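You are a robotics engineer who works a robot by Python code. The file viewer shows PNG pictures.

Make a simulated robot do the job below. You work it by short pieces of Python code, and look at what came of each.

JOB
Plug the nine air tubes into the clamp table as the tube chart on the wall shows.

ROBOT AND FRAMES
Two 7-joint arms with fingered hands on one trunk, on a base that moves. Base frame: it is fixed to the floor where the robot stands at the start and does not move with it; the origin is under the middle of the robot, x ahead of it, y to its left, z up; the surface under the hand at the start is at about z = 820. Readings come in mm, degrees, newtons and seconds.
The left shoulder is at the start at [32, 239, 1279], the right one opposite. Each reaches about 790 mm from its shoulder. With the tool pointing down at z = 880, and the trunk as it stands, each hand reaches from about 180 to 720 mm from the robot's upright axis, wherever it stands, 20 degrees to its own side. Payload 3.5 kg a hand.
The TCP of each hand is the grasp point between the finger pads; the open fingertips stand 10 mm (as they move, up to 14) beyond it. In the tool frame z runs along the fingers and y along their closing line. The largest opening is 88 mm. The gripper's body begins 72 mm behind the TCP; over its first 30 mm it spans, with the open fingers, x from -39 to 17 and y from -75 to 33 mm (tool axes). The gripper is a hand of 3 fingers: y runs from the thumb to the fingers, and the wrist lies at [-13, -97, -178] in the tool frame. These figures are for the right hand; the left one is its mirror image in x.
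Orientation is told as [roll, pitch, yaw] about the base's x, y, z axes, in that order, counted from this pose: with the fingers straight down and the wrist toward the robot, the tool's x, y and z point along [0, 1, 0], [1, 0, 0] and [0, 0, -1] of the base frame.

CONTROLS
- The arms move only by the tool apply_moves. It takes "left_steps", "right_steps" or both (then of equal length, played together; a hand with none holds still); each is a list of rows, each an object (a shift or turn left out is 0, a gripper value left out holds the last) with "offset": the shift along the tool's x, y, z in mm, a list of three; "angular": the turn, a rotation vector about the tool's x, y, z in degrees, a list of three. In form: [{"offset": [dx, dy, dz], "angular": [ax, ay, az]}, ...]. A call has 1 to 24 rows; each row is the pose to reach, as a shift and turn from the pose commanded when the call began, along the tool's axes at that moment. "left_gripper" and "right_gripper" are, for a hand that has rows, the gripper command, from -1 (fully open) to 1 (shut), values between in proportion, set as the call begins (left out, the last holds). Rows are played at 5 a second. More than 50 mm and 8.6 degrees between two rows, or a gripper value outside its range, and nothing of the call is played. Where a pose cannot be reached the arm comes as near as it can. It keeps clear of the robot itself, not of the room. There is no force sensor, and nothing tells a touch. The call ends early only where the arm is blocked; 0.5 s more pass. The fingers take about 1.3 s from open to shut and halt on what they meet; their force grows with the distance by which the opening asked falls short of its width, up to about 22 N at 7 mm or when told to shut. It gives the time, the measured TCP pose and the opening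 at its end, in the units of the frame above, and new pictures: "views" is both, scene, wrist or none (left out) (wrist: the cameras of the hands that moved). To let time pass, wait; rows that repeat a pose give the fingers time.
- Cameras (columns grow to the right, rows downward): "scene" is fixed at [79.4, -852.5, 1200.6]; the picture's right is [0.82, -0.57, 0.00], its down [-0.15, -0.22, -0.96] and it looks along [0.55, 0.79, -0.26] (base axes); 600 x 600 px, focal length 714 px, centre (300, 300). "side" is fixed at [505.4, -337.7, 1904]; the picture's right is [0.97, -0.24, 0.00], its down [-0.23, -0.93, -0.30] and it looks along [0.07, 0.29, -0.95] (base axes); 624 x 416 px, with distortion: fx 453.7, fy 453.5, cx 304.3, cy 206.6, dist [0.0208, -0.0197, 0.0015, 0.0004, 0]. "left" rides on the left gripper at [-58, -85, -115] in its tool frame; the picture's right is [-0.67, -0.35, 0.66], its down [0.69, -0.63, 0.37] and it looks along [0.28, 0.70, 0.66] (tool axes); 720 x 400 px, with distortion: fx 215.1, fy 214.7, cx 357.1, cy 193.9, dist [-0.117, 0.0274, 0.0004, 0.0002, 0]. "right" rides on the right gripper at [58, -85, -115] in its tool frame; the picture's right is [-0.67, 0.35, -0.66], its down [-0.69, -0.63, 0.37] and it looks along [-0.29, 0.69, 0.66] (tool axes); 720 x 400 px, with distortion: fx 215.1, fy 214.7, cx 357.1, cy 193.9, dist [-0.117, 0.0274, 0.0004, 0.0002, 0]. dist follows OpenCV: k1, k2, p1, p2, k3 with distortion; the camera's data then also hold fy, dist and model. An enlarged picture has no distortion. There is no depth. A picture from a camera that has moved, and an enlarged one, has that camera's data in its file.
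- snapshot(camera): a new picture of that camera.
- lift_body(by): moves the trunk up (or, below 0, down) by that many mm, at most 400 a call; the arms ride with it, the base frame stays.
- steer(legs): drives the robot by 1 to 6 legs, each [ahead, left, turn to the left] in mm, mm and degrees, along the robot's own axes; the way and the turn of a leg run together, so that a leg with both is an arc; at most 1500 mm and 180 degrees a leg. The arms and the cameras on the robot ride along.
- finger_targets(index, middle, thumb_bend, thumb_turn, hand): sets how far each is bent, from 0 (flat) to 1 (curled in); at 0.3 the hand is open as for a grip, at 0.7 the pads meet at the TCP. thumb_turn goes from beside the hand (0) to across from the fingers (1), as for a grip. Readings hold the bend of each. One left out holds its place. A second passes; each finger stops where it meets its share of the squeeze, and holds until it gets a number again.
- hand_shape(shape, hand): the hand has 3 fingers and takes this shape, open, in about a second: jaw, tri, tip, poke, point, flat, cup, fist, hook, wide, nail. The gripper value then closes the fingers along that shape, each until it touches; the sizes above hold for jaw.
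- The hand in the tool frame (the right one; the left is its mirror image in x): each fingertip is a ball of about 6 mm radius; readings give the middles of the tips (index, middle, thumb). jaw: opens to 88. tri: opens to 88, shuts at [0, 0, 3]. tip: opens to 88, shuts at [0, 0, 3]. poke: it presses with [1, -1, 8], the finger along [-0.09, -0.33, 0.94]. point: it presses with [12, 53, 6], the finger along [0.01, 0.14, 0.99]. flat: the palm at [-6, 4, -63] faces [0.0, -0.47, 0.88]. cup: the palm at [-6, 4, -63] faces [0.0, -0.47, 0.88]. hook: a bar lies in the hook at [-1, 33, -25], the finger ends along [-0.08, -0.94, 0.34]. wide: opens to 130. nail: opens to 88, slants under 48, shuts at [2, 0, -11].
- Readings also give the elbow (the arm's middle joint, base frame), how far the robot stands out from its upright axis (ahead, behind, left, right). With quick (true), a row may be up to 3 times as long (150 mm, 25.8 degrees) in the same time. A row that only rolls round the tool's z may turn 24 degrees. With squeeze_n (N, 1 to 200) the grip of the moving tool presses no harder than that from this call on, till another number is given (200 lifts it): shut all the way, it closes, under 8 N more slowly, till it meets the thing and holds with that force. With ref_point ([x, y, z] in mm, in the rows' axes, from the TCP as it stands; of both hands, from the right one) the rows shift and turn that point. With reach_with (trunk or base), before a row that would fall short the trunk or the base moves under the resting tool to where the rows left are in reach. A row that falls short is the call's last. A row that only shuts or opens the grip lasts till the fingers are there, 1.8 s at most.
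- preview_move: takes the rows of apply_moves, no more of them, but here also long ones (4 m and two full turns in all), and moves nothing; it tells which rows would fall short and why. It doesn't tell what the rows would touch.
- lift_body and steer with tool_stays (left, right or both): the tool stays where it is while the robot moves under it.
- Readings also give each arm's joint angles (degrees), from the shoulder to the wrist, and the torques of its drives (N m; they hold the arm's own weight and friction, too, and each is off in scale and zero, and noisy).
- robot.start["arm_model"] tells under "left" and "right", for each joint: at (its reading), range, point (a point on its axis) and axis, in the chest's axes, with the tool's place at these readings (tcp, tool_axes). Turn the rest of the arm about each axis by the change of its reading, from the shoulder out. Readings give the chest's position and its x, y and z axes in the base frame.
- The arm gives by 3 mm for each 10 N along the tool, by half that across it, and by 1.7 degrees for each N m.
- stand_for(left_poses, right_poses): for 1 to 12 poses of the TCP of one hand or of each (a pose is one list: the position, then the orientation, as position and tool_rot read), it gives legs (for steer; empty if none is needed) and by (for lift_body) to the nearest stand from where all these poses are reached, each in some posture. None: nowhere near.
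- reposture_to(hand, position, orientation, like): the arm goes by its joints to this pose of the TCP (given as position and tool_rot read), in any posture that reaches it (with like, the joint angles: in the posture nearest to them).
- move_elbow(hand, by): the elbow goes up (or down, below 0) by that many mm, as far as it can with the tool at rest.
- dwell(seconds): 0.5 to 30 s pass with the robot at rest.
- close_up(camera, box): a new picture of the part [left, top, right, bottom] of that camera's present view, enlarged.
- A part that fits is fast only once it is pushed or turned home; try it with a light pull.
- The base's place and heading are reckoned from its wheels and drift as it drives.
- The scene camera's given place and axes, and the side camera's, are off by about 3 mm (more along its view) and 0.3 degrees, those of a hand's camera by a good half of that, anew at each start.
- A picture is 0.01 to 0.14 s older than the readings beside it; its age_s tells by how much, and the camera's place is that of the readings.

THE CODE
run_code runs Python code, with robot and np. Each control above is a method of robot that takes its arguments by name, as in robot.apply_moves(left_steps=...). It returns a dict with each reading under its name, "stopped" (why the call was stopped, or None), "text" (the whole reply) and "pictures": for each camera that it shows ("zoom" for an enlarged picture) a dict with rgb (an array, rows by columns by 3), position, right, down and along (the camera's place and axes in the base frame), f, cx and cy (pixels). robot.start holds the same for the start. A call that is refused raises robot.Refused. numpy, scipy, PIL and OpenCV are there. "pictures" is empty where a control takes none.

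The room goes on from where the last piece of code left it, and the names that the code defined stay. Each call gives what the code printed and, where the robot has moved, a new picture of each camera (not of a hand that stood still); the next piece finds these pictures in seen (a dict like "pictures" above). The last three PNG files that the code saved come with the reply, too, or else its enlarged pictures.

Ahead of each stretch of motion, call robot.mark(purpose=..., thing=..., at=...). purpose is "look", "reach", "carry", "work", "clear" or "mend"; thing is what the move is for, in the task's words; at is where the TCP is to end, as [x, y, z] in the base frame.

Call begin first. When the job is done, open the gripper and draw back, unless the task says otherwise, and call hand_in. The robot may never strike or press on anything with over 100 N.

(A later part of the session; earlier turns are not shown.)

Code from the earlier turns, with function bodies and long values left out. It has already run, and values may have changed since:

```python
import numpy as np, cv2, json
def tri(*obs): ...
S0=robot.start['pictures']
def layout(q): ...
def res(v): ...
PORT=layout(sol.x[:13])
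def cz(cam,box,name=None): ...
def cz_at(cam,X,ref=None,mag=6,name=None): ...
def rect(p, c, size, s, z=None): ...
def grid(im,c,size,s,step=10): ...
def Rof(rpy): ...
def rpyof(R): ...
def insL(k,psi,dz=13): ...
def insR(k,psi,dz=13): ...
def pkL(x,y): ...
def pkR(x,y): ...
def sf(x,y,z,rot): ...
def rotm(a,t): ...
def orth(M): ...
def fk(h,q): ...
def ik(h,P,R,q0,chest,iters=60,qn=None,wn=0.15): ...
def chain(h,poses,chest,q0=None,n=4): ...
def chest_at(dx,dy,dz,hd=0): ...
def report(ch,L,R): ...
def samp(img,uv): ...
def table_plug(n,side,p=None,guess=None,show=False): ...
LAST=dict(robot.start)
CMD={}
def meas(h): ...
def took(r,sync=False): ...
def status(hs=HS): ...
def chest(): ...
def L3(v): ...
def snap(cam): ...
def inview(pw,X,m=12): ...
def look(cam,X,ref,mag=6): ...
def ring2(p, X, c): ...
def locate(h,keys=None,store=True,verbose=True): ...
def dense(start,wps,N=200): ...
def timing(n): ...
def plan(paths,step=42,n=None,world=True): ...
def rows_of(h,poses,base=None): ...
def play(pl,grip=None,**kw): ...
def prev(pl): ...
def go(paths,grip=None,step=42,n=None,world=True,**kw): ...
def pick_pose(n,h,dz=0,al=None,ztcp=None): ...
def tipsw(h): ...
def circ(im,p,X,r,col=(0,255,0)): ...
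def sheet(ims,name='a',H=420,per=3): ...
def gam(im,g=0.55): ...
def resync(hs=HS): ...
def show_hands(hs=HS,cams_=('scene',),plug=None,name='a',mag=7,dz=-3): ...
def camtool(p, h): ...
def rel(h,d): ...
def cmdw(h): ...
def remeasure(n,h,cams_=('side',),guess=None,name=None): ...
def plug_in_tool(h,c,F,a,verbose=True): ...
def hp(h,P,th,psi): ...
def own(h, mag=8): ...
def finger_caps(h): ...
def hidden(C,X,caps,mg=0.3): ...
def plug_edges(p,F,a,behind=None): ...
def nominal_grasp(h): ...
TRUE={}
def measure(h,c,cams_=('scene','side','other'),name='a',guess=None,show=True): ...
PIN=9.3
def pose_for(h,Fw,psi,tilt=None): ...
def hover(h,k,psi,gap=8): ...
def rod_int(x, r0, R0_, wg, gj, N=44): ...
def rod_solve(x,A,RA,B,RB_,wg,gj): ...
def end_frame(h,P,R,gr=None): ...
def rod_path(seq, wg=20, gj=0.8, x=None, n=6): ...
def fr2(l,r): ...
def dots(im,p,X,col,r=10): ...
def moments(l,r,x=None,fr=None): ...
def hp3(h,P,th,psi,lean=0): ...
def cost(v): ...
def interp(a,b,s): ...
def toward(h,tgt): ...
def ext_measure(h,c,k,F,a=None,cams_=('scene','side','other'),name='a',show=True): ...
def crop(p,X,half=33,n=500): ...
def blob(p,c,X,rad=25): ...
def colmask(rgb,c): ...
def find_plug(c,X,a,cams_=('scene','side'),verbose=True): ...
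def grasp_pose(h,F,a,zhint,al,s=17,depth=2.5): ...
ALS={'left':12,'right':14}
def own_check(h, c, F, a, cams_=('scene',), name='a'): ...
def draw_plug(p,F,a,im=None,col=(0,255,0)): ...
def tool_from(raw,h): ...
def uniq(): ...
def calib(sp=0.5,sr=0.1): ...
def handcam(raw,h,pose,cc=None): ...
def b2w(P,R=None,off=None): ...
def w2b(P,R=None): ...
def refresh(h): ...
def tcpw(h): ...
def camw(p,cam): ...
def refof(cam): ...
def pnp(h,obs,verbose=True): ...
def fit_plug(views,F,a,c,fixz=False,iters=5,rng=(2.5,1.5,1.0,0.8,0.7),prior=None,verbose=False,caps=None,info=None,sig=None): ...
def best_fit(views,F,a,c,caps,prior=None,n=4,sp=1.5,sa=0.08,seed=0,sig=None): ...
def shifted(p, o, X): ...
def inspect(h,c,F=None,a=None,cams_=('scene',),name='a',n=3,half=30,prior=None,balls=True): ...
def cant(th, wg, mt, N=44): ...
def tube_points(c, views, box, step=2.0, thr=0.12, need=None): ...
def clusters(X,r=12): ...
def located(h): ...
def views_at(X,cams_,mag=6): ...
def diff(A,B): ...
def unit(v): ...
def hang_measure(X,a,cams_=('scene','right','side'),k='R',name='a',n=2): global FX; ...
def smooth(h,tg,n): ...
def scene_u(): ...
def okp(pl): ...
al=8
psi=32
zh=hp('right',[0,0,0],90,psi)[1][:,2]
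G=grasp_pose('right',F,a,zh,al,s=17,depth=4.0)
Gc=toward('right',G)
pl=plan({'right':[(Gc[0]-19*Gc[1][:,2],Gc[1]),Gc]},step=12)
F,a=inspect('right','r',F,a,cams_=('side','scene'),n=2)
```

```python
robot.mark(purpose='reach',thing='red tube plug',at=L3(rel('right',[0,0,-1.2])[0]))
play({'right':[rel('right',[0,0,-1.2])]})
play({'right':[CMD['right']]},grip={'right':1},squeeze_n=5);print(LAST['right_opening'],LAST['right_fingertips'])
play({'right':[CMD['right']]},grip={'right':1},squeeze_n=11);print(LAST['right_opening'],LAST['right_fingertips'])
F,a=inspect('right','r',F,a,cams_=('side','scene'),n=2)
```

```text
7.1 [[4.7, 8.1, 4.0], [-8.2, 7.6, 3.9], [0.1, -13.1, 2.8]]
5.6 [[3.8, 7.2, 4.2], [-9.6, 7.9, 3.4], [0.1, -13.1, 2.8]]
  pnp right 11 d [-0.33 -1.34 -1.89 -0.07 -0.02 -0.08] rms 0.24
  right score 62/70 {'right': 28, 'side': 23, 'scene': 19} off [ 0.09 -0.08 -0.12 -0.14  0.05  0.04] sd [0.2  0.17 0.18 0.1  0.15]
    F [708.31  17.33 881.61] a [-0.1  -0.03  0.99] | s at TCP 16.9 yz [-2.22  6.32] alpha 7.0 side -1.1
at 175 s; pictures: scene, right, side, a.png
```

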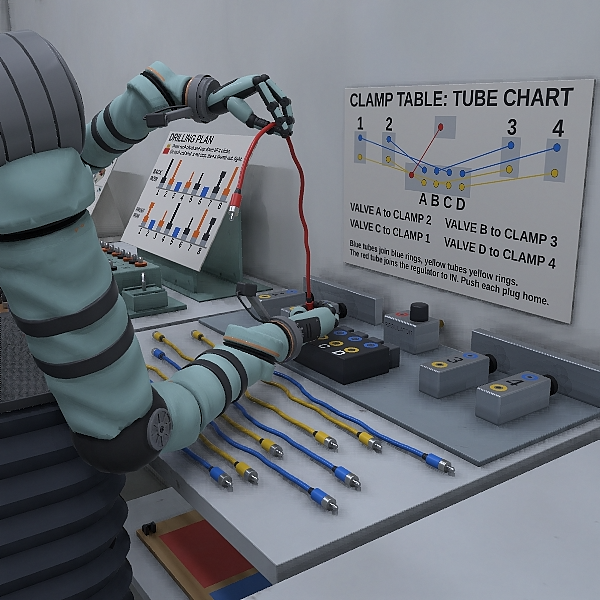

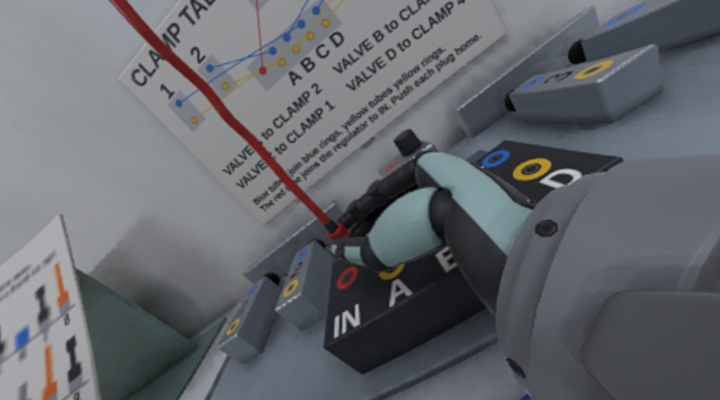

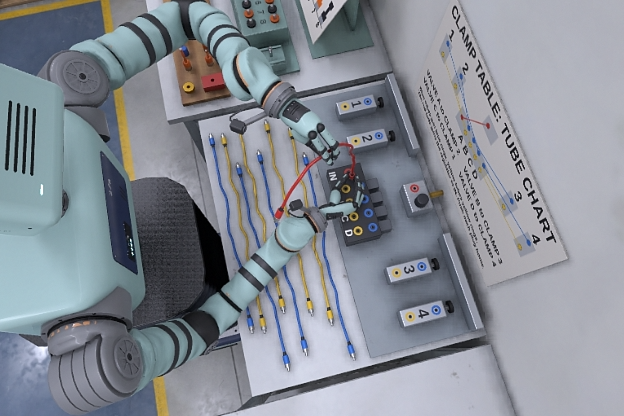

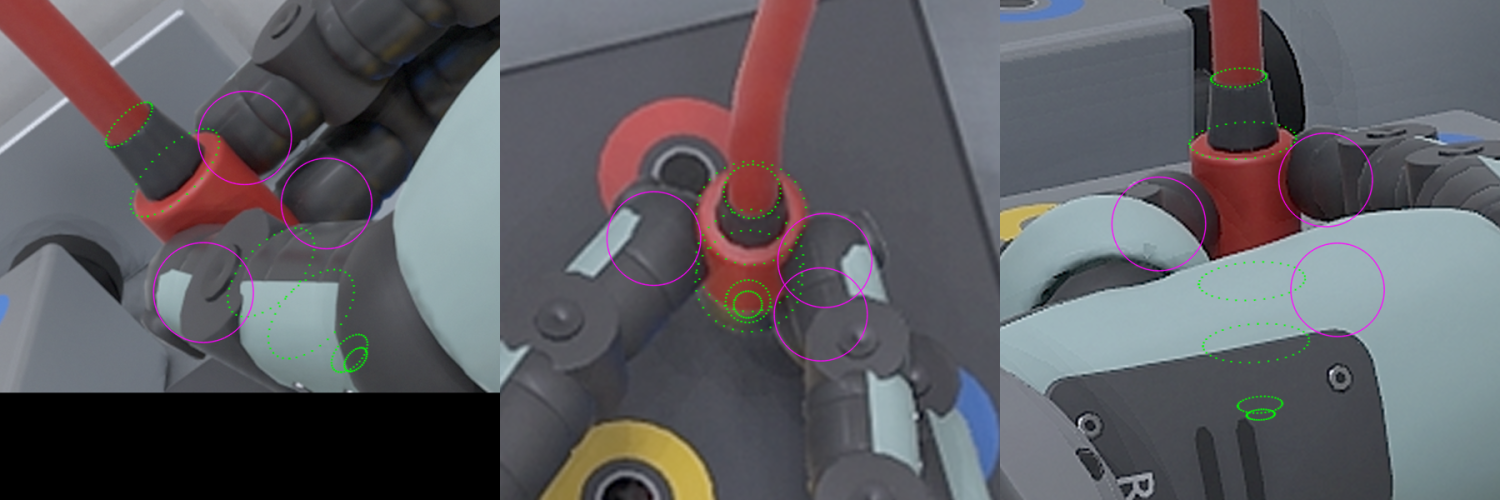

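```python
T=toward('right',hover('right','IN',31,gap=3));print(T[0],rpyof(T[1]))
Pl,Rl=cmdw('left')
pl=plan({'right':[T],'left':[(Pl+[0,20,-7],Rl)]},step=8);o=okp(pl);print(o)
if o[0]:
    robot.mark(purpose='carry',thing='red tube plug to the IN port',at=L3(w2b(T[0])))
    play(pl);status()
    F,a=inspect('right','r',cams_=('side','scene'),n=2);print('tip-port',F-PIN*a-PORT['IN'],'tilt',np.degrees(a[:2]))
```

```text
[707.16  31.75 898.11] [ 83.05   1.05 -31.11]
(True, 'every row is in reach')
t 177.0 stopped None base [160.8, -53.7, -0.3] chest [157.6, -50.3, 1204.9]
  left [622.5, -22.0, 1166.5] [-0.6, -48.1, -54.4] open 0.1 q [51.4, 55.4, -34.5, 128.1, 55.8, -37.1, 42.5] elbow [410.7, 392.9, 1113.1] cmd [ 621.    -20.85 1166.04] [  0.   -48.   -54.86]
  right [705.7, 30.7, 897.3] [82.9, 0.8, -30.9] open 4.8 q [22.3, -1.7, -34.2, 79.2, -48.4, -24.2, 155.9] elbow [311.0, -257.8, 920.6] cmd [705.74  31.58 898.61] [ 83.05   1.05 -30.97]
  pnp right 9 d [-0.02 -0.39  0.23  0.09 -0.02  0.02] rms 0.24
  right score 59/69 {'right': 28, 'side': 23, 'scene': 18} off [ 0.08 -0.04 -0.08 -0.1   0.03  0.01] sd [0.21 0.18 0.19 0.11 0.17]
    F [709.36  37.38 879.66] a [-0.02  0.    1.  ] | s at TCP 16.6 yz [-1.89  6.88] alpha 7.6 side -2.0
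tip-port [2.5  0.06 2.86] tilt [-1.37  0.08]
at 177 s; pictures: scene, right, left, side, a.png
```

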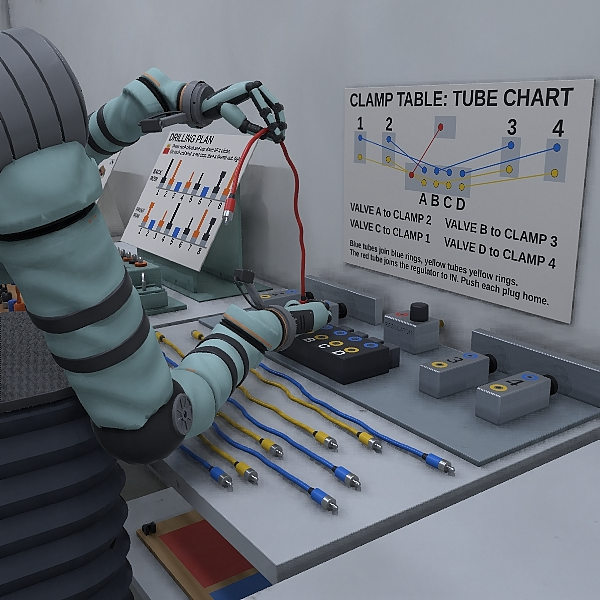

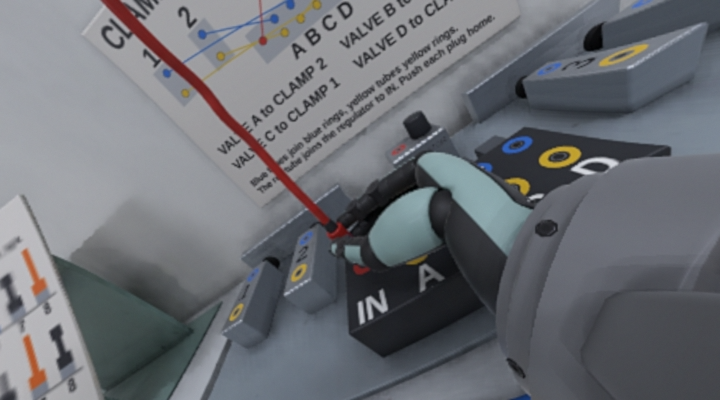

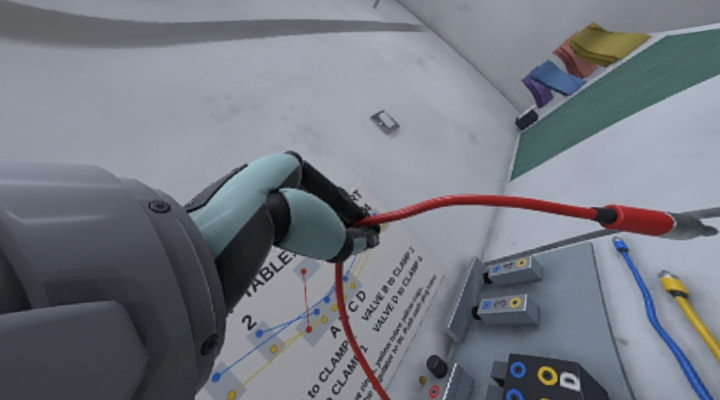

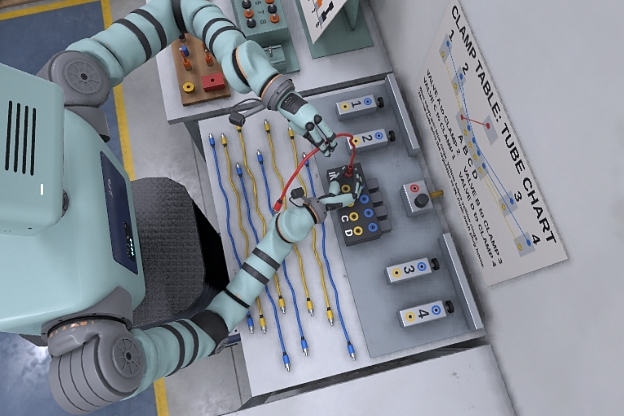

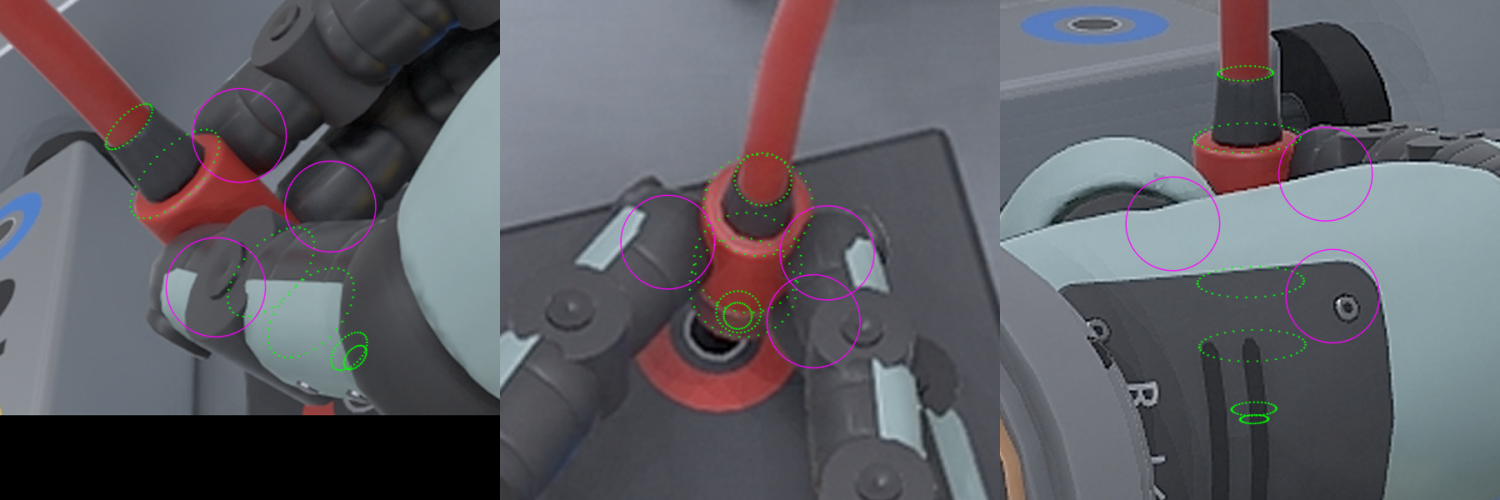

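```python
ims=[]
for cam,k in (('side','IN'),('side','Ay'),('side','Ab'),('right','IN'),('side','Cb'),('side','R')):
    raw,p=look(cam,PORT[k],refof(cam),6);ims.append(crop(p,PORT[k],18,500)['rgb'])
sheet(ims,'a',H=500)
```

```text
at 177 s; pictures: a.png
```

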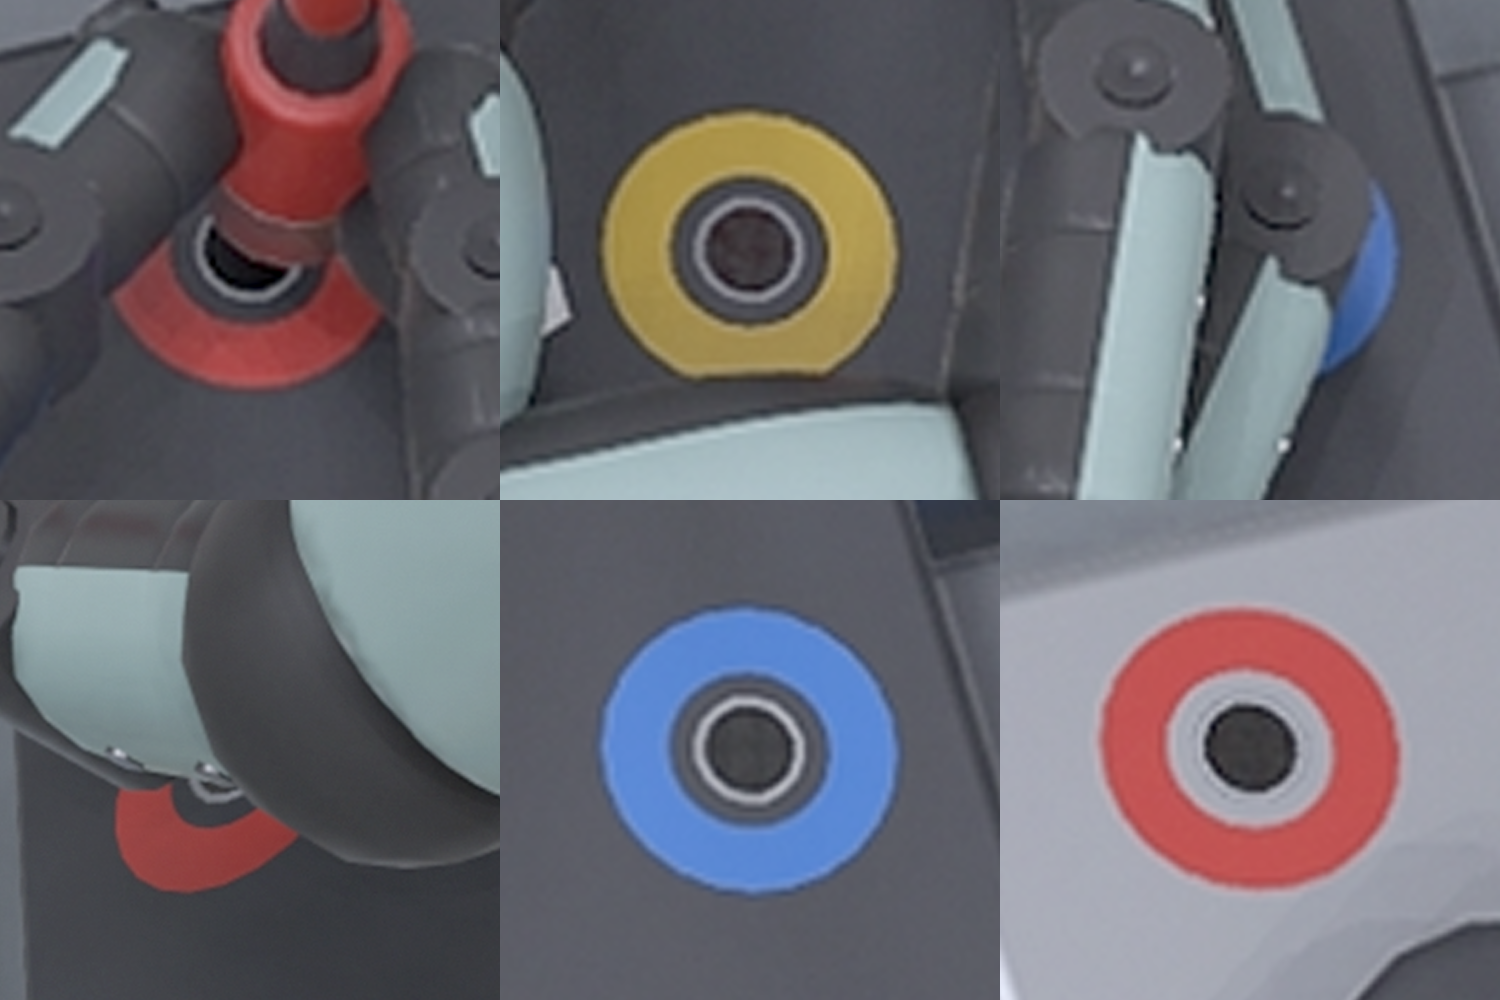

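```python
e=F-PIN*a-PORT['IN']
def rec(h='right'):
    print('   t',LAST['time_s'],'err',np.round(np.array(LAST[h+'_position'])-CMD[h][0],1),'rot',LAST[h+'_tool_rot'],'tq',LAST[h+'_joint torques'],'open',LAST[h+'_opening'])
rec()
robot.mark(purpose='work',thing='red tube plug into the IN port',at=L3(rel('right',[-e[0],-e[1],-12])[0]))
play({'right':[rel('right',[-e[0]*0.6,-e[1]*0.6,-0.5]),rel('right',[-e[0],-e[1],-1.5])]});rec()
F,a=inspect('right','r',cams_=('side','scene'),n=1,name=None);e=F-PIN*a-PORT['IN'];print('tip-port',e,'tilt',np.degrees(a[:2]))
if np.hypot(e[0],e[1])<1.3:
    play({'right':[rel('right',[-e[0]*0.7,-e[1]*0.7,z]) for z in (-0.5,-2,-3.5,-e[2]-3.5)],'left':[rel('left',[0,0,z]) for z in (-1,-2,-4,-6)]});rec()
    F,a=inspect('right','r',cams_=('side','scene'),n=2);e=F-PIN*a-PORT['IN'];print('tip-port',e,'tilt',np.degrees(a[:2]))
```

```text
t 177.0 err [-0.  -0.9 -1.3] rot [82.9, 0.8, -30.9] tq [7.51, -3.96, 0.27, 4.03, -0.03, 0.16, 0.03] open 4.8
   t 177.8 err [ 1.2 -1.3  0.5] rot [83.0, 0.8, -30.9] tq [6.83, -4.02, -0.02, 4.71, -0.22, 0.24, 0.04] open 4.3
  pnp right 9 d [-2.29 -0.65 -0.41 -0.03 -0.06 -0.02] rms 0.24
  right score 57/69 {'right': 28, 'side': 23, 'scene': 18} off [ 0.05 -0.11 -0.11 -0.11  0.01  0.07] sd [0.21 0.18 0.19 0.11 0.17]
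    F [706.97  37.44 879.3 ] a [-0.02  0.01  1.  ] | s at TCP 16.6 yz [-1.99  6.73] alpha 7.3 side -2.3
tip-port [0.11 0.05 2.5 ] tilt [-1.4   0.53]
   t 179.1 err [ 1.3 -0.9  0.9] rot [83.1, 0.7, -31.0] tq [6.31, -3.27, -0.66, 2.84, -0.02, 0.21, -0.05] open 4.8
  pnp right 9 d [-1.41 -0.43 -0.24  0.06  0.02  0.11] rms 0.23
  right score 58/66 {'right': 26, 'side': 22, 'scene': 18} off [ 0.07 -0.02 -0.09 -0.09  0.07 -0.01] sd [0.21 0.18 0.19 0.11 0.17]
    F [707.15  37.27 874.82] a [-0.02 -0.01  1.  ] | s at TCP 15.7 yz [-1.49  7.01] alpha 7.9 side -1.6
tip-port [ 0.28  0.04 -1.98] tilt [-1.29 -0.44]
at 179 s; pictures: scene, right, left, side, a.png
```

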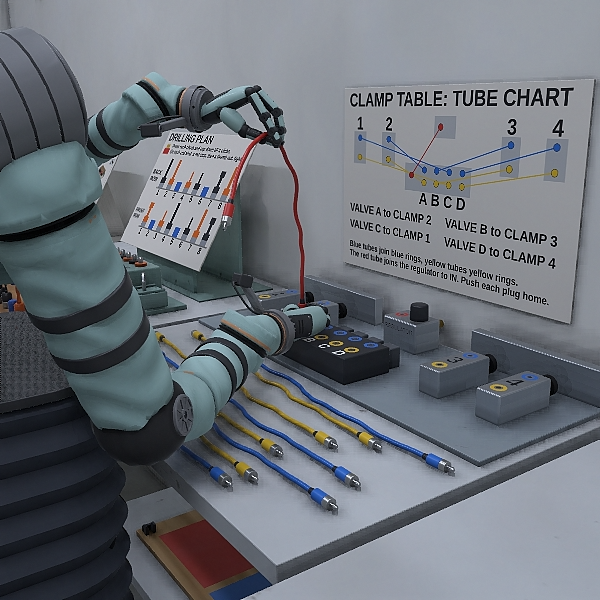

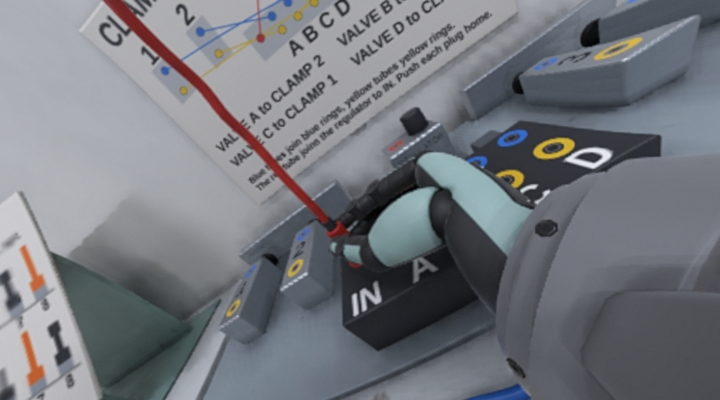

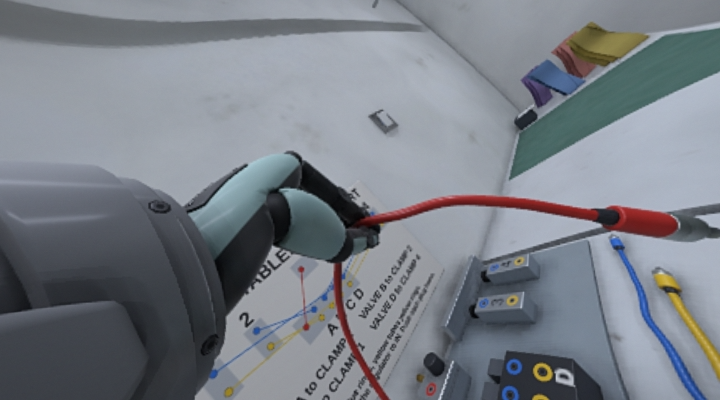

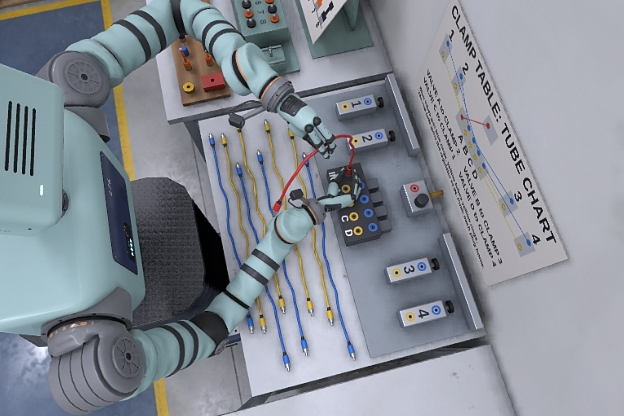

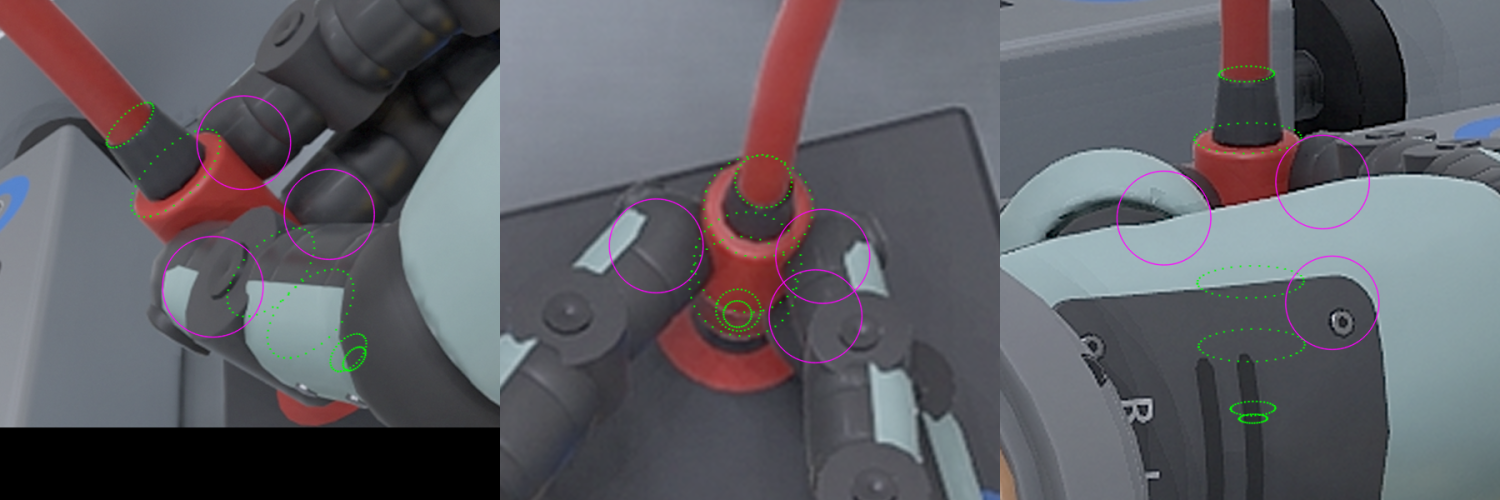

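```python
for dz in (3.5,4):
    play({'right':[rel('right',[0,0,-dz*s]) for s in (0.35,0.7,1)],'left':[rel('left',[0,0,-dz*s]) for s in (0.35,0.7,1)]});rec()
    F,a=inspect('right','r',cams_=('side','scene'),n=2);e2=F-PIN*a-PORT['IN'];print('tip-port',e2,'tilt',np.degrees(a[:2]))
    if e[2]-e2[2]<dz*0.5: e=e2;break
    e=e2
```

```text
t 180.1 err [ 0.4 -2.5  2.5] rot [83.1, 0.9, -30.9] tq [4.69, -2.49, -1.23, 2.14, 0.08, -0.01, -0.15] open 4.8
  pnp right 9 d [-0.45 -1.46 -2.93  0.05 -0.01 -0.02] rms 0.27
  right score 53/63 {'right': 25, 'side': 20, 'scene': 18} off [ 0.09 -0.03 -0.05 -0.09  0.01 -0.02] sd [0.22 0.18 0.19 0.12 0.19]
    F [707.56  37.17 873.4 ] a [-0.01 -0.05  1.  ] | s at TCP 14.7 yz [-1.27  7.37] alpha 9.3 side 0.1
tip-port [ 0.56  0.29 -3.4 ] tilt [-0.53 -2.62]
at 180 s; pictures: scene, left, side, a.png
```

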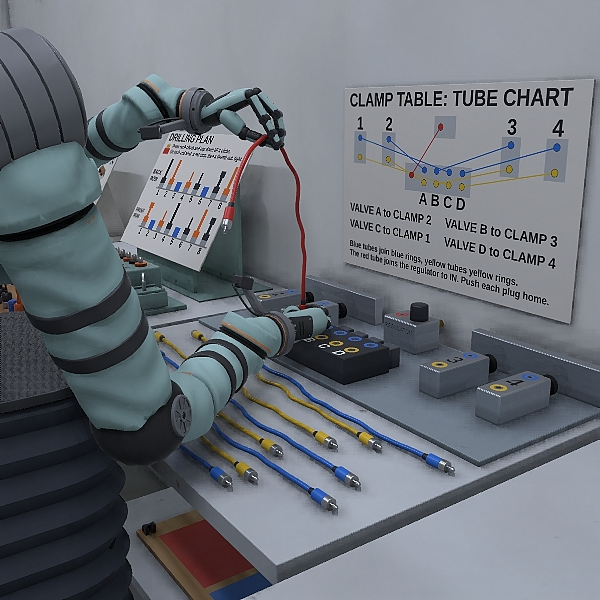

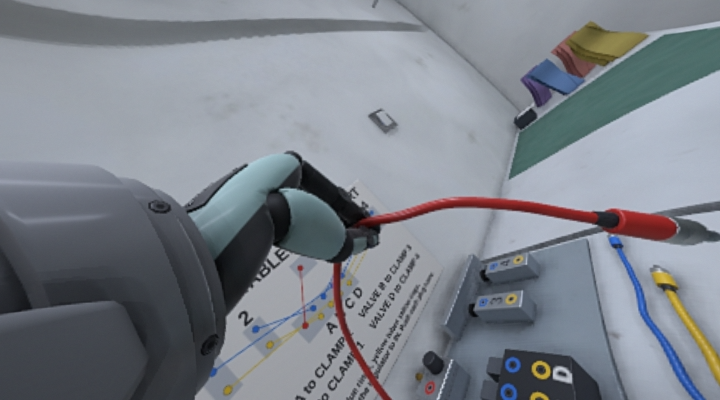

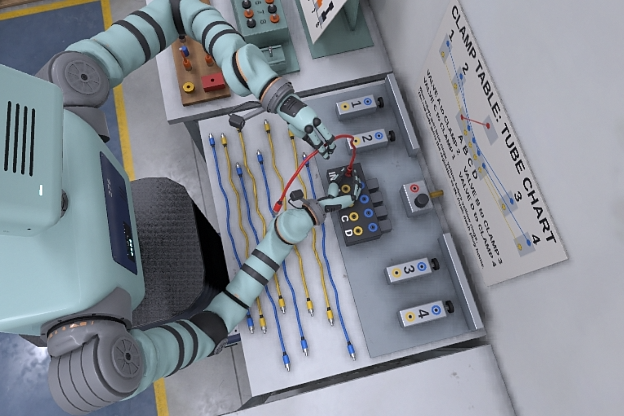

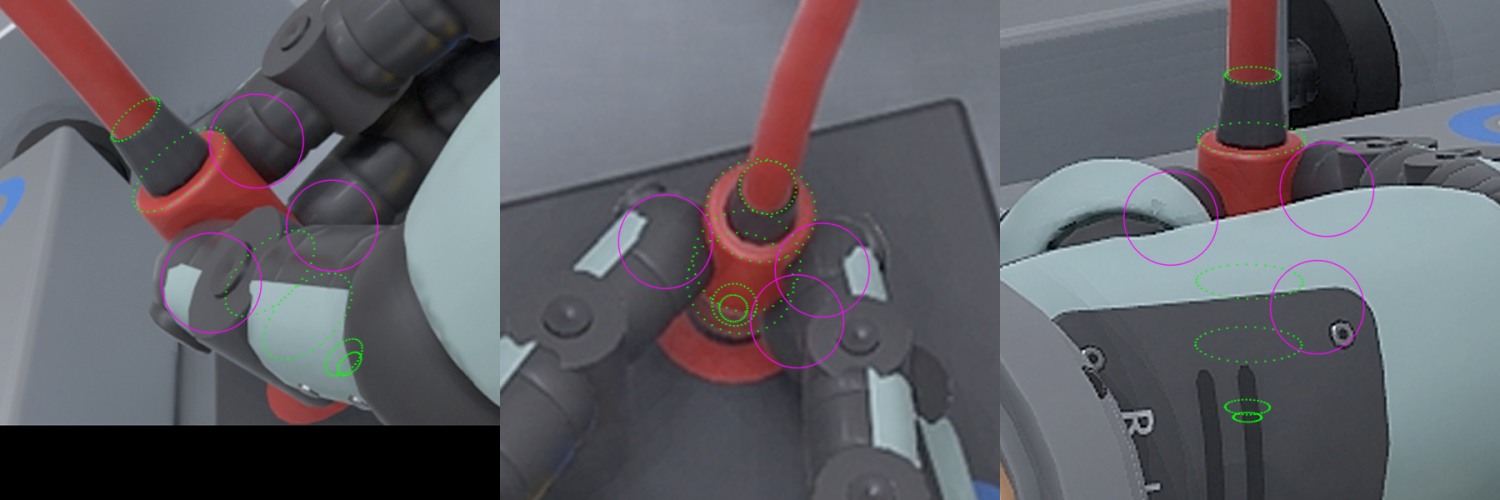

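```python
def jac(h):
    q=np.array(LAST[h+'_joint angles']);Cp,Cr=chest();J=[]
    o0=fk(h,q)
    for i in range(7):
        dq=np.zeros(7);dq[i]=0.01;o=fk(h,q+dq);J.append(Cr@(o[0]-o0[0])/np.radians(0.01)/1000)
    return np.array(J)
J=jac('right');print(J)
t0=np.array([[7.51,-3.96,0.27,4.03,-0.03,0.16,0.03],[6.83,-4.02,-0.02,4.71,-0.22,0.24,0.04]]).mean(0)
W=1/np.array([.4,.4,.3,.4,.1,.1,.03])
for t in ([6.31,-3.27,-0.66,2.84,-0.02,0.21,-0.05],[4.69,-2.49,-1.23,2.14,0.08,-0.01,-0.15]):
    d=np.array(t)-t0;print(np.linalg.lstsq(J*W[:,None],d*W,rcond=None)[0], d/J[:,2])
for i in range(4):
    r=robot.snapshot(camera='side');print([k for k in r.keys()][:30] if i==0 else '',r.get('right_joint torques'))
```

```text
[[ 0.22  0.16  0.49]
 [ 0.13 -0.44 -0.25]
 [ 0.29 -0.39  0.06]
 [-0.02  0.08  0.48]
 [-0.01  0.01 -0.04]
 [-0.08  0.14  0.07]
 [ 0.01 -0.01  0.03]]
[ 0.38  1.33 -2.92] [ -1.75  -2.9  -12.1   -3.18  -2.93   0.15  -2.81]
[-1.54  0.44 -5.27] [ -5.05  -6.03 -20.89  -4.64  -5.72  -3.21  -6.13]
['stopped', 'text', 'taken', 'pictures'] None
 None
 None
 None
at 180 s; pictures: none, as the robot has not moved
```

```python
def force(h,t0):
    J=jac(h);d=np.array(LAST[h+'_joint torques'])-t0;return np.round(np.linalg.lstsq(J*W[:,None],d*W,rcond=None)[0],1)
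zt=cmdw('right')[1][:,2].copy();zt[2]=0
play({'right':[rel('right',zt*0.8+[0,0.3,-2.5]),rel('right',zt*1.2+[0,0.5,-5])],'left':[rel('left',[0,0,-1.5]),rel('left',[0,0,-3])]},squeeze_n=13);rec();print('force',force('right',t0),LAST['right_fingertips'])
F,a=inspect('right','r',cams_=('side','scene'),n=3);e=F-PIN*a-PORT['IN'];print('tip-port',e,'tilt',np.degrees(a[:2]))
```

```text
t 181.6 err [ 0.4 -2.7  3. ] rot [83.3, 0.7, -30.9] tq [2.31, -2.05, -2.57, -0.41, 0.42, 0.0, -0.32] open 4.8
force [ -1.4   2.5 -10.9] [[6.9, 6.7, 3.6], [-8.9, 7.7, 3.0], [1.9, -12.5, 2.1]]
  pnp right 9 d [-1.57  0.14  0.24  0.02 -0.02 -0.01] rms 0.17
  right score 59/72 {'right': 26, 'side': 27, 'scene': 19} off [ 0.11 -0.04 -0.09 -0.13  0.05 -0.  ] sd [0.2  0.18 0.19 0.11 0.16]
    F [707.1   37.68 871.66] a [-0.04  0.01  1.  ] | s at TCP 12.9 yz [-1.44  7.49] alpha 7.1 side -2.9
tip-port [ 0.36  0.25 -5.14] tilt [-2.11  0.77]
at 182 s; pictures: scene, right, left, side, a.png
```

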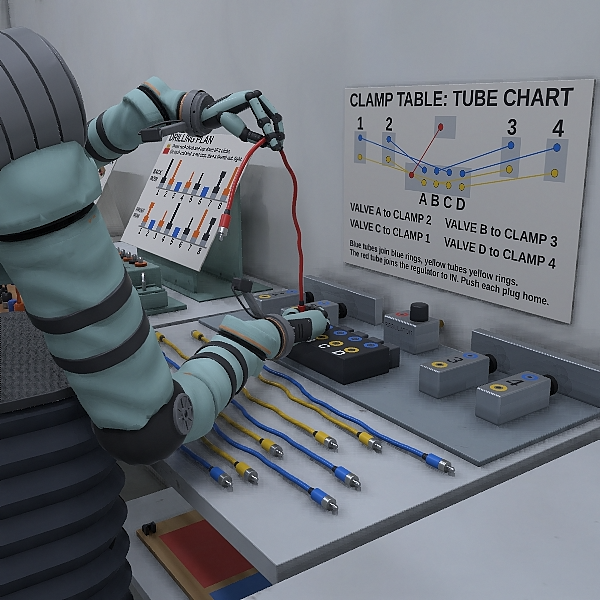

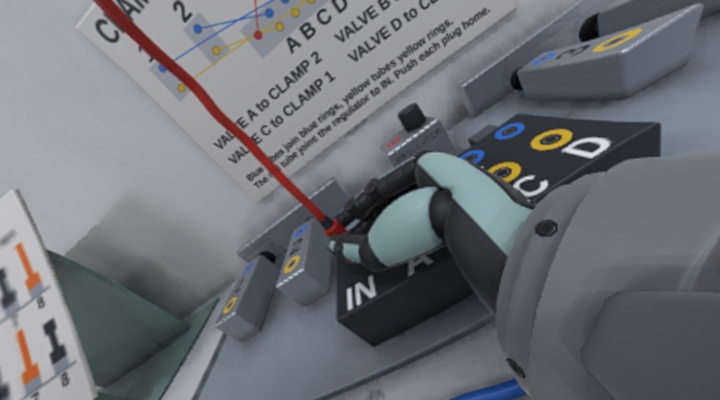

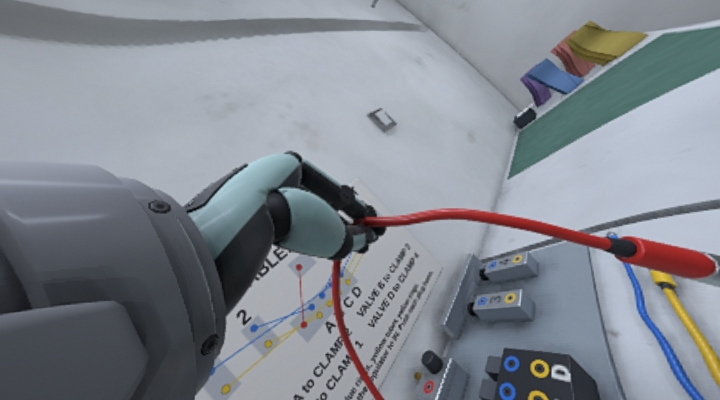

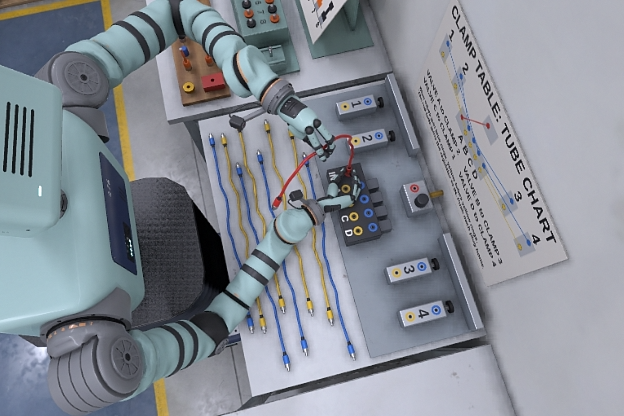

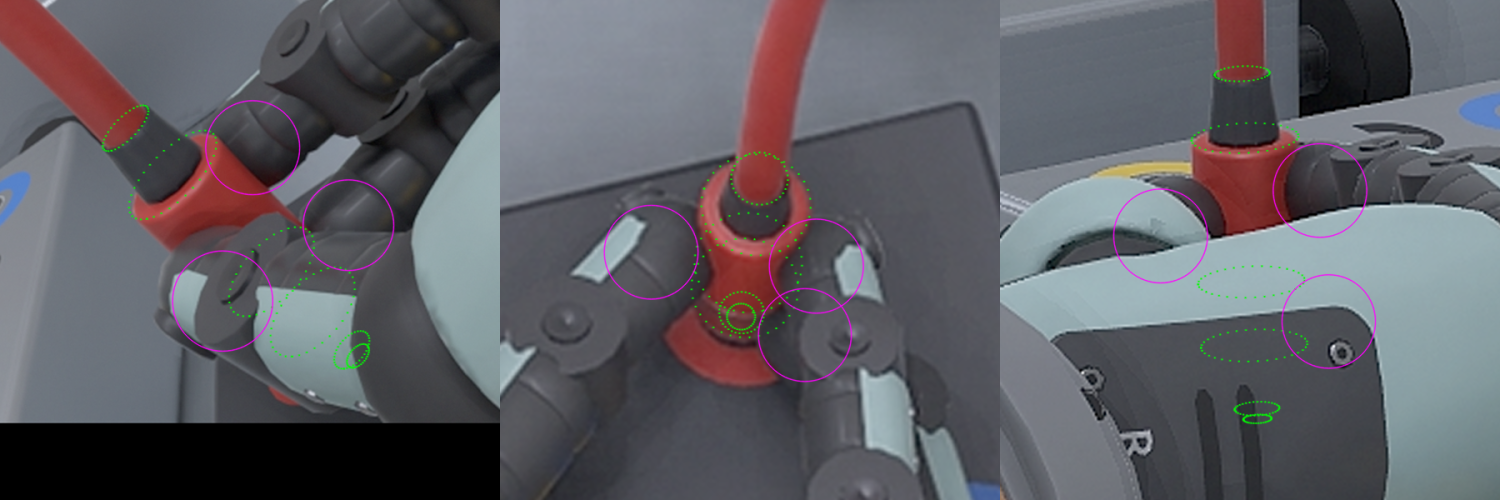

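```python
play({'right':[rel('right',zt*0.3+[0,0.2,-2]),rel('right',zt*0.6+[0,0.3,-4])]});rec();print('force',force('right',t0),LAST['right_fingertips'])
F,a=inspect('right','r',cams_=('side','scene'),n=3);e=F-PIN*a-PORT['IN'];print('tip-port',e,'tilt',np.degrees(a[:2]))
```

```text
t 182.5 err [-1.  -2.5  4.7] rot [83.3, 0.7, -30.9] tq [2.84, -2.92, -2.93, -1.11, 0.31, 0.3, -0.29] open 5.1
force [  0.2   4.6 -11.1] [[6.9, 6.7, 3.6], [-8.9, 7.7, 3.0], [1.7, -10.6, 2.5]]
  pnp right 10 d [-0.13  0.11 -3.66 -0.01 -0.05 -0.03] rms 0.21
  right score 56/67 {'right': 25, 'side': 23, 'scene': 19} off [ 0.09 -0.05 -0.09 -0.11  0.03 -0.  ] sd [0.24 0.19 0.19 0.14 0.24]
    F [707.17  37.62 867.95] a [-0.01  0.04  1.  ] | s at TCP 13.1 yz [-1.56  7.15] alpha 4.8 side -2.4
tip-port [ 0.17 -0.08 -8.85] tilt [-0.5   2.45]
at 183 s; pictures: scene, right, side, a.png
```

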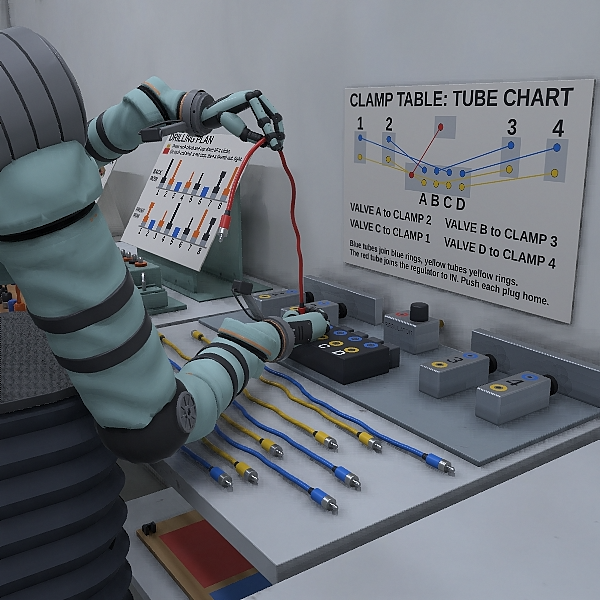

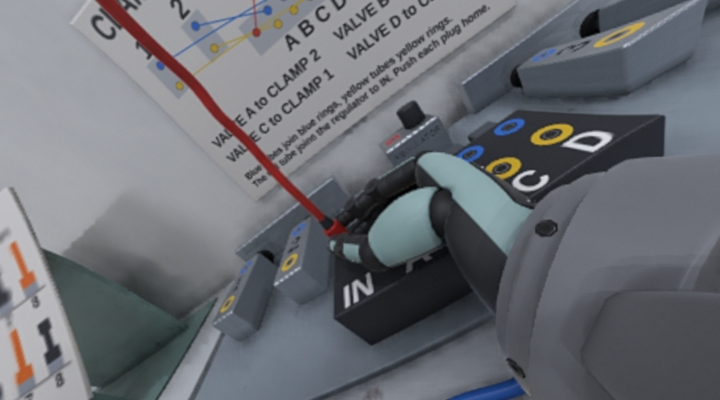

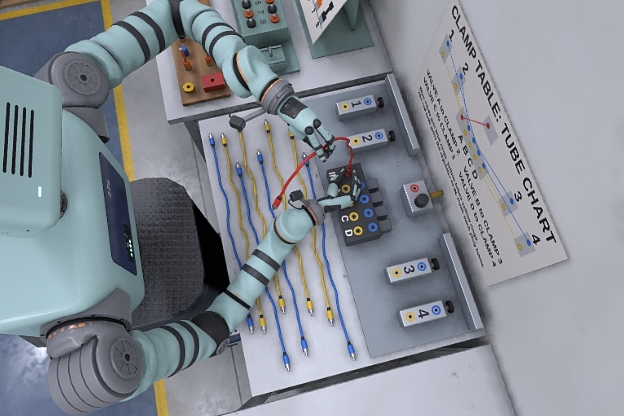

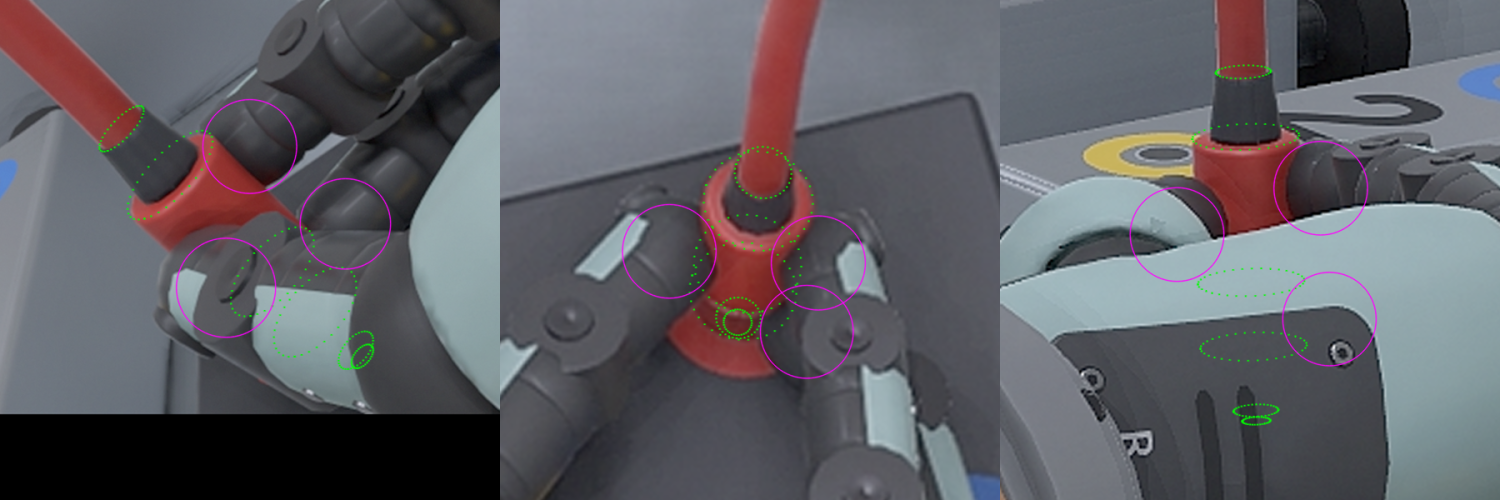

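```python
play({'right':[rel('right',[0,0,-2])]});rec();print('force',force('right',t0),LAST['right_fingertips'])
F,a=inspect('right','r',F,a,cams_=('side','scene'),n=2,name=None);print('F-port',F-PORT['IN'],'tilt',np.degrees(a[:2]))
robot.mark(purpose='work',thing='light pull on the red plug in IN',at=L3(rel('right',[0,0,9])[0]))
play({'right':[rel('right',[0,0,4.5]),rel('right',[0,0,9])]});rec();print('force',force('right',t0),LAST['right_fingertips'])
F,a=inspect('right','r',F,a,cams_=('side','scene'),n=2);print('F-port',F-PORT['IN'],'tilt',np.degrees(a[:2]))
```

```text
t 183.0 err [-0.4 -1.9  6.7] rot [83.4, 0.6, -30.9] tq [0.31, -2.0, -2.5, -2.67, 0.55, 0.22, -0.34] open 5.1
force [ -2.5   2.3 -13.6] [[6.9, 6.7, 3.6], [-8.9, 7.7, 3.0], [1.7, -10.6, 2.5]]
  pnp right 11 d [-0.07 -0.12 -0.57 -0.01 -0.07 -0.02] rms 0.28
  right score 58/67 {'right': 26, 'side': 22, 'scene': 19} off [ 0.06 -0.05 -0.09 -0.1   0.04  0.03] sd [0.23 0.18 0.19 0.13 0.22]
    F [706.92  37.48 867.56] a [-0.01  0.04  1.  ] | s at TCP 13.0 yz [-1.58  7.15] alpha 5.1 side -2.2
F-port [-0.16  0.18  0.06] tilt [-0.53  2.16]
   t 183.7 err [ 0.6 -2.6  0.1] rot [82.9, 0.9, -30.9] tq [8.79, -4.26, -0.67, 5.45, -0.27, 0.38, 0.04] open 4.3
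force [0.8 1.7 1.4] [[4.8, 6.0, 4.5], [-10.2, 7.3, 2.6], [-0.2, -12.0, 1.6]]
  pnp right 11 d [-0.98 -0.33 -1.18  0.01 -0.05 -0.04] rms 0.24
  right score 55/65 {'right': 24, 'side': 22, 'scene': 19} off [ 0.05 -0.   -0.05 -0.06  0.05 -0.01] sd [0.22 0.19 0.19 0.14 0.19]
    F [707.68  37.83 867.62] a [-0.03  0.03  1.  ] | s at TCP 15.6 yz [-1.91  7.34] alpha 6.3 side -3.1
F-port [0.6  0.53 0.11] tilt [-1.57  1.78]
at 184 s; pictures: scene, side, a.png
```

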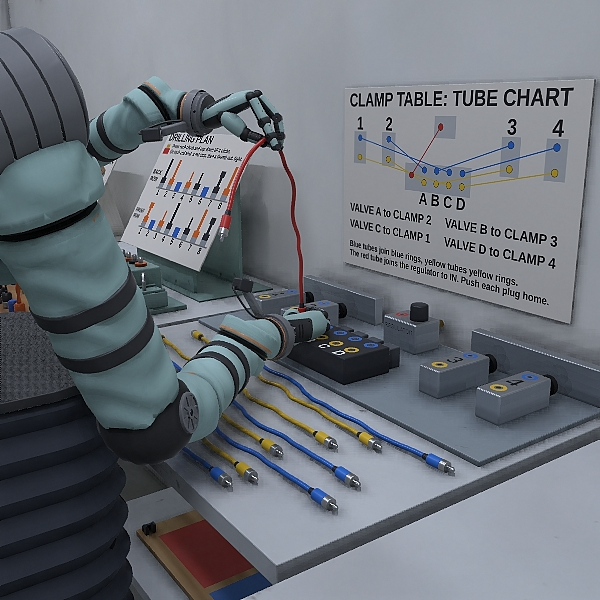

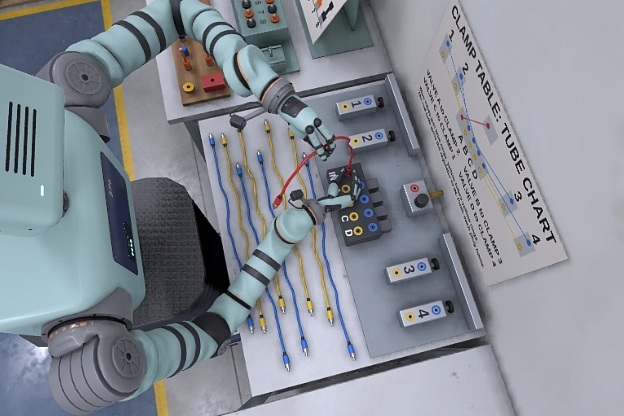

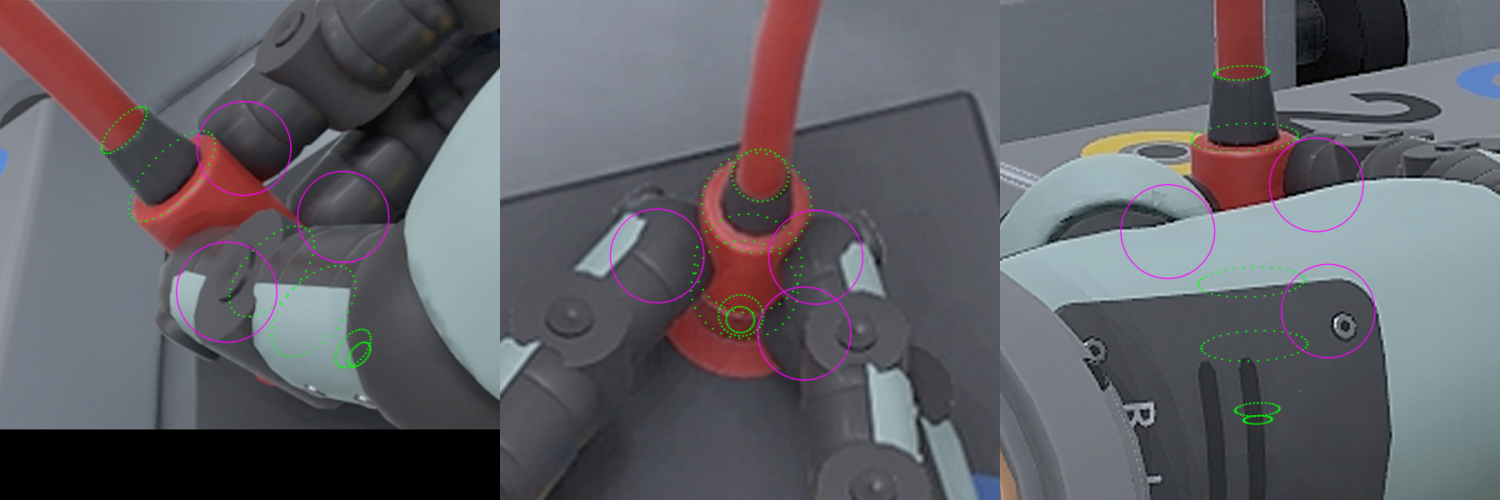

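```python
play({'right':[rel('right',[0,0,2.5])]});rec();print('force',force('right',t0),LAST['right_fingertips'])
F,a=inspect('right','r',F,a,cams_=('side','scene'),n=2,name=None);print('F-port',F-PORT['IN'],'tilt',np.degrees(a[:2]))
print(TRUE['right'][0],cmdw('right')[0])
# where is the free end A?
ref=refof('scene')
XA,eA=tri((camw(S0['scene'],'scene'),224,222),(camw(S0['side'],'side'),279,200));print(XA,eA)
V=views_at(XA,('scene','side','left'),5)
sheet([crop(p,XA,70,600)['rgb'] for p in V],'a',H=500)
```

```text
t 184.3 err [-0.1 -1.9 -1.5] rot [82.7, 1.0, -30.9] tq [9.89, -4.75, -0.16, 7.07, -0.43, 0.53, 0.13] open 4.2
force [-0.5  0.5  4.7] [[4.8, 6.0, 4.5], [-10.2, 7.3, 2.6], [-0.9, -11.4, 1.9]]
  pnp right 9 d [-0.61 -0.08 -0.36 -0.01  0.06 -0.1 ] rms 0.26
  right score 51/61 {'right': 24, 'side': 19, 'scene': 18} off [ 0.15 -0.04 -0.08 -0.15  0.03 -0.03] sd [0.27 0.21 0.19 0.19 0.29]
    F [707.14  37.72 867.61] a [-0.02  0.04  1.  ] | s at TCP 16.5 yz [-2.28  7.18] alpha 5.9 side -3.0
F-port [0.06 0.42 0.1 ] tilt [-1.13  2.15]
[705.11  31.06 884.95] [705.5   33.98 887.62]
[ 521.09  -53.68 1059.99] [1.38, 1.38]
Traceback (most recent call last):
  File "code106", line 8, in <module>
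    V=views_at(XA,('scene','side','left'),5)
  File "code64", line 9, in views_at
    V.append(FX[cam][0](p) if cam in HS else p)
             ~~^^^^^
KeyError: 'left'
at 184 s; pictures: scene, side, 1652_zoom.png, 1653_zoom.png, 1655_zoom.png
```

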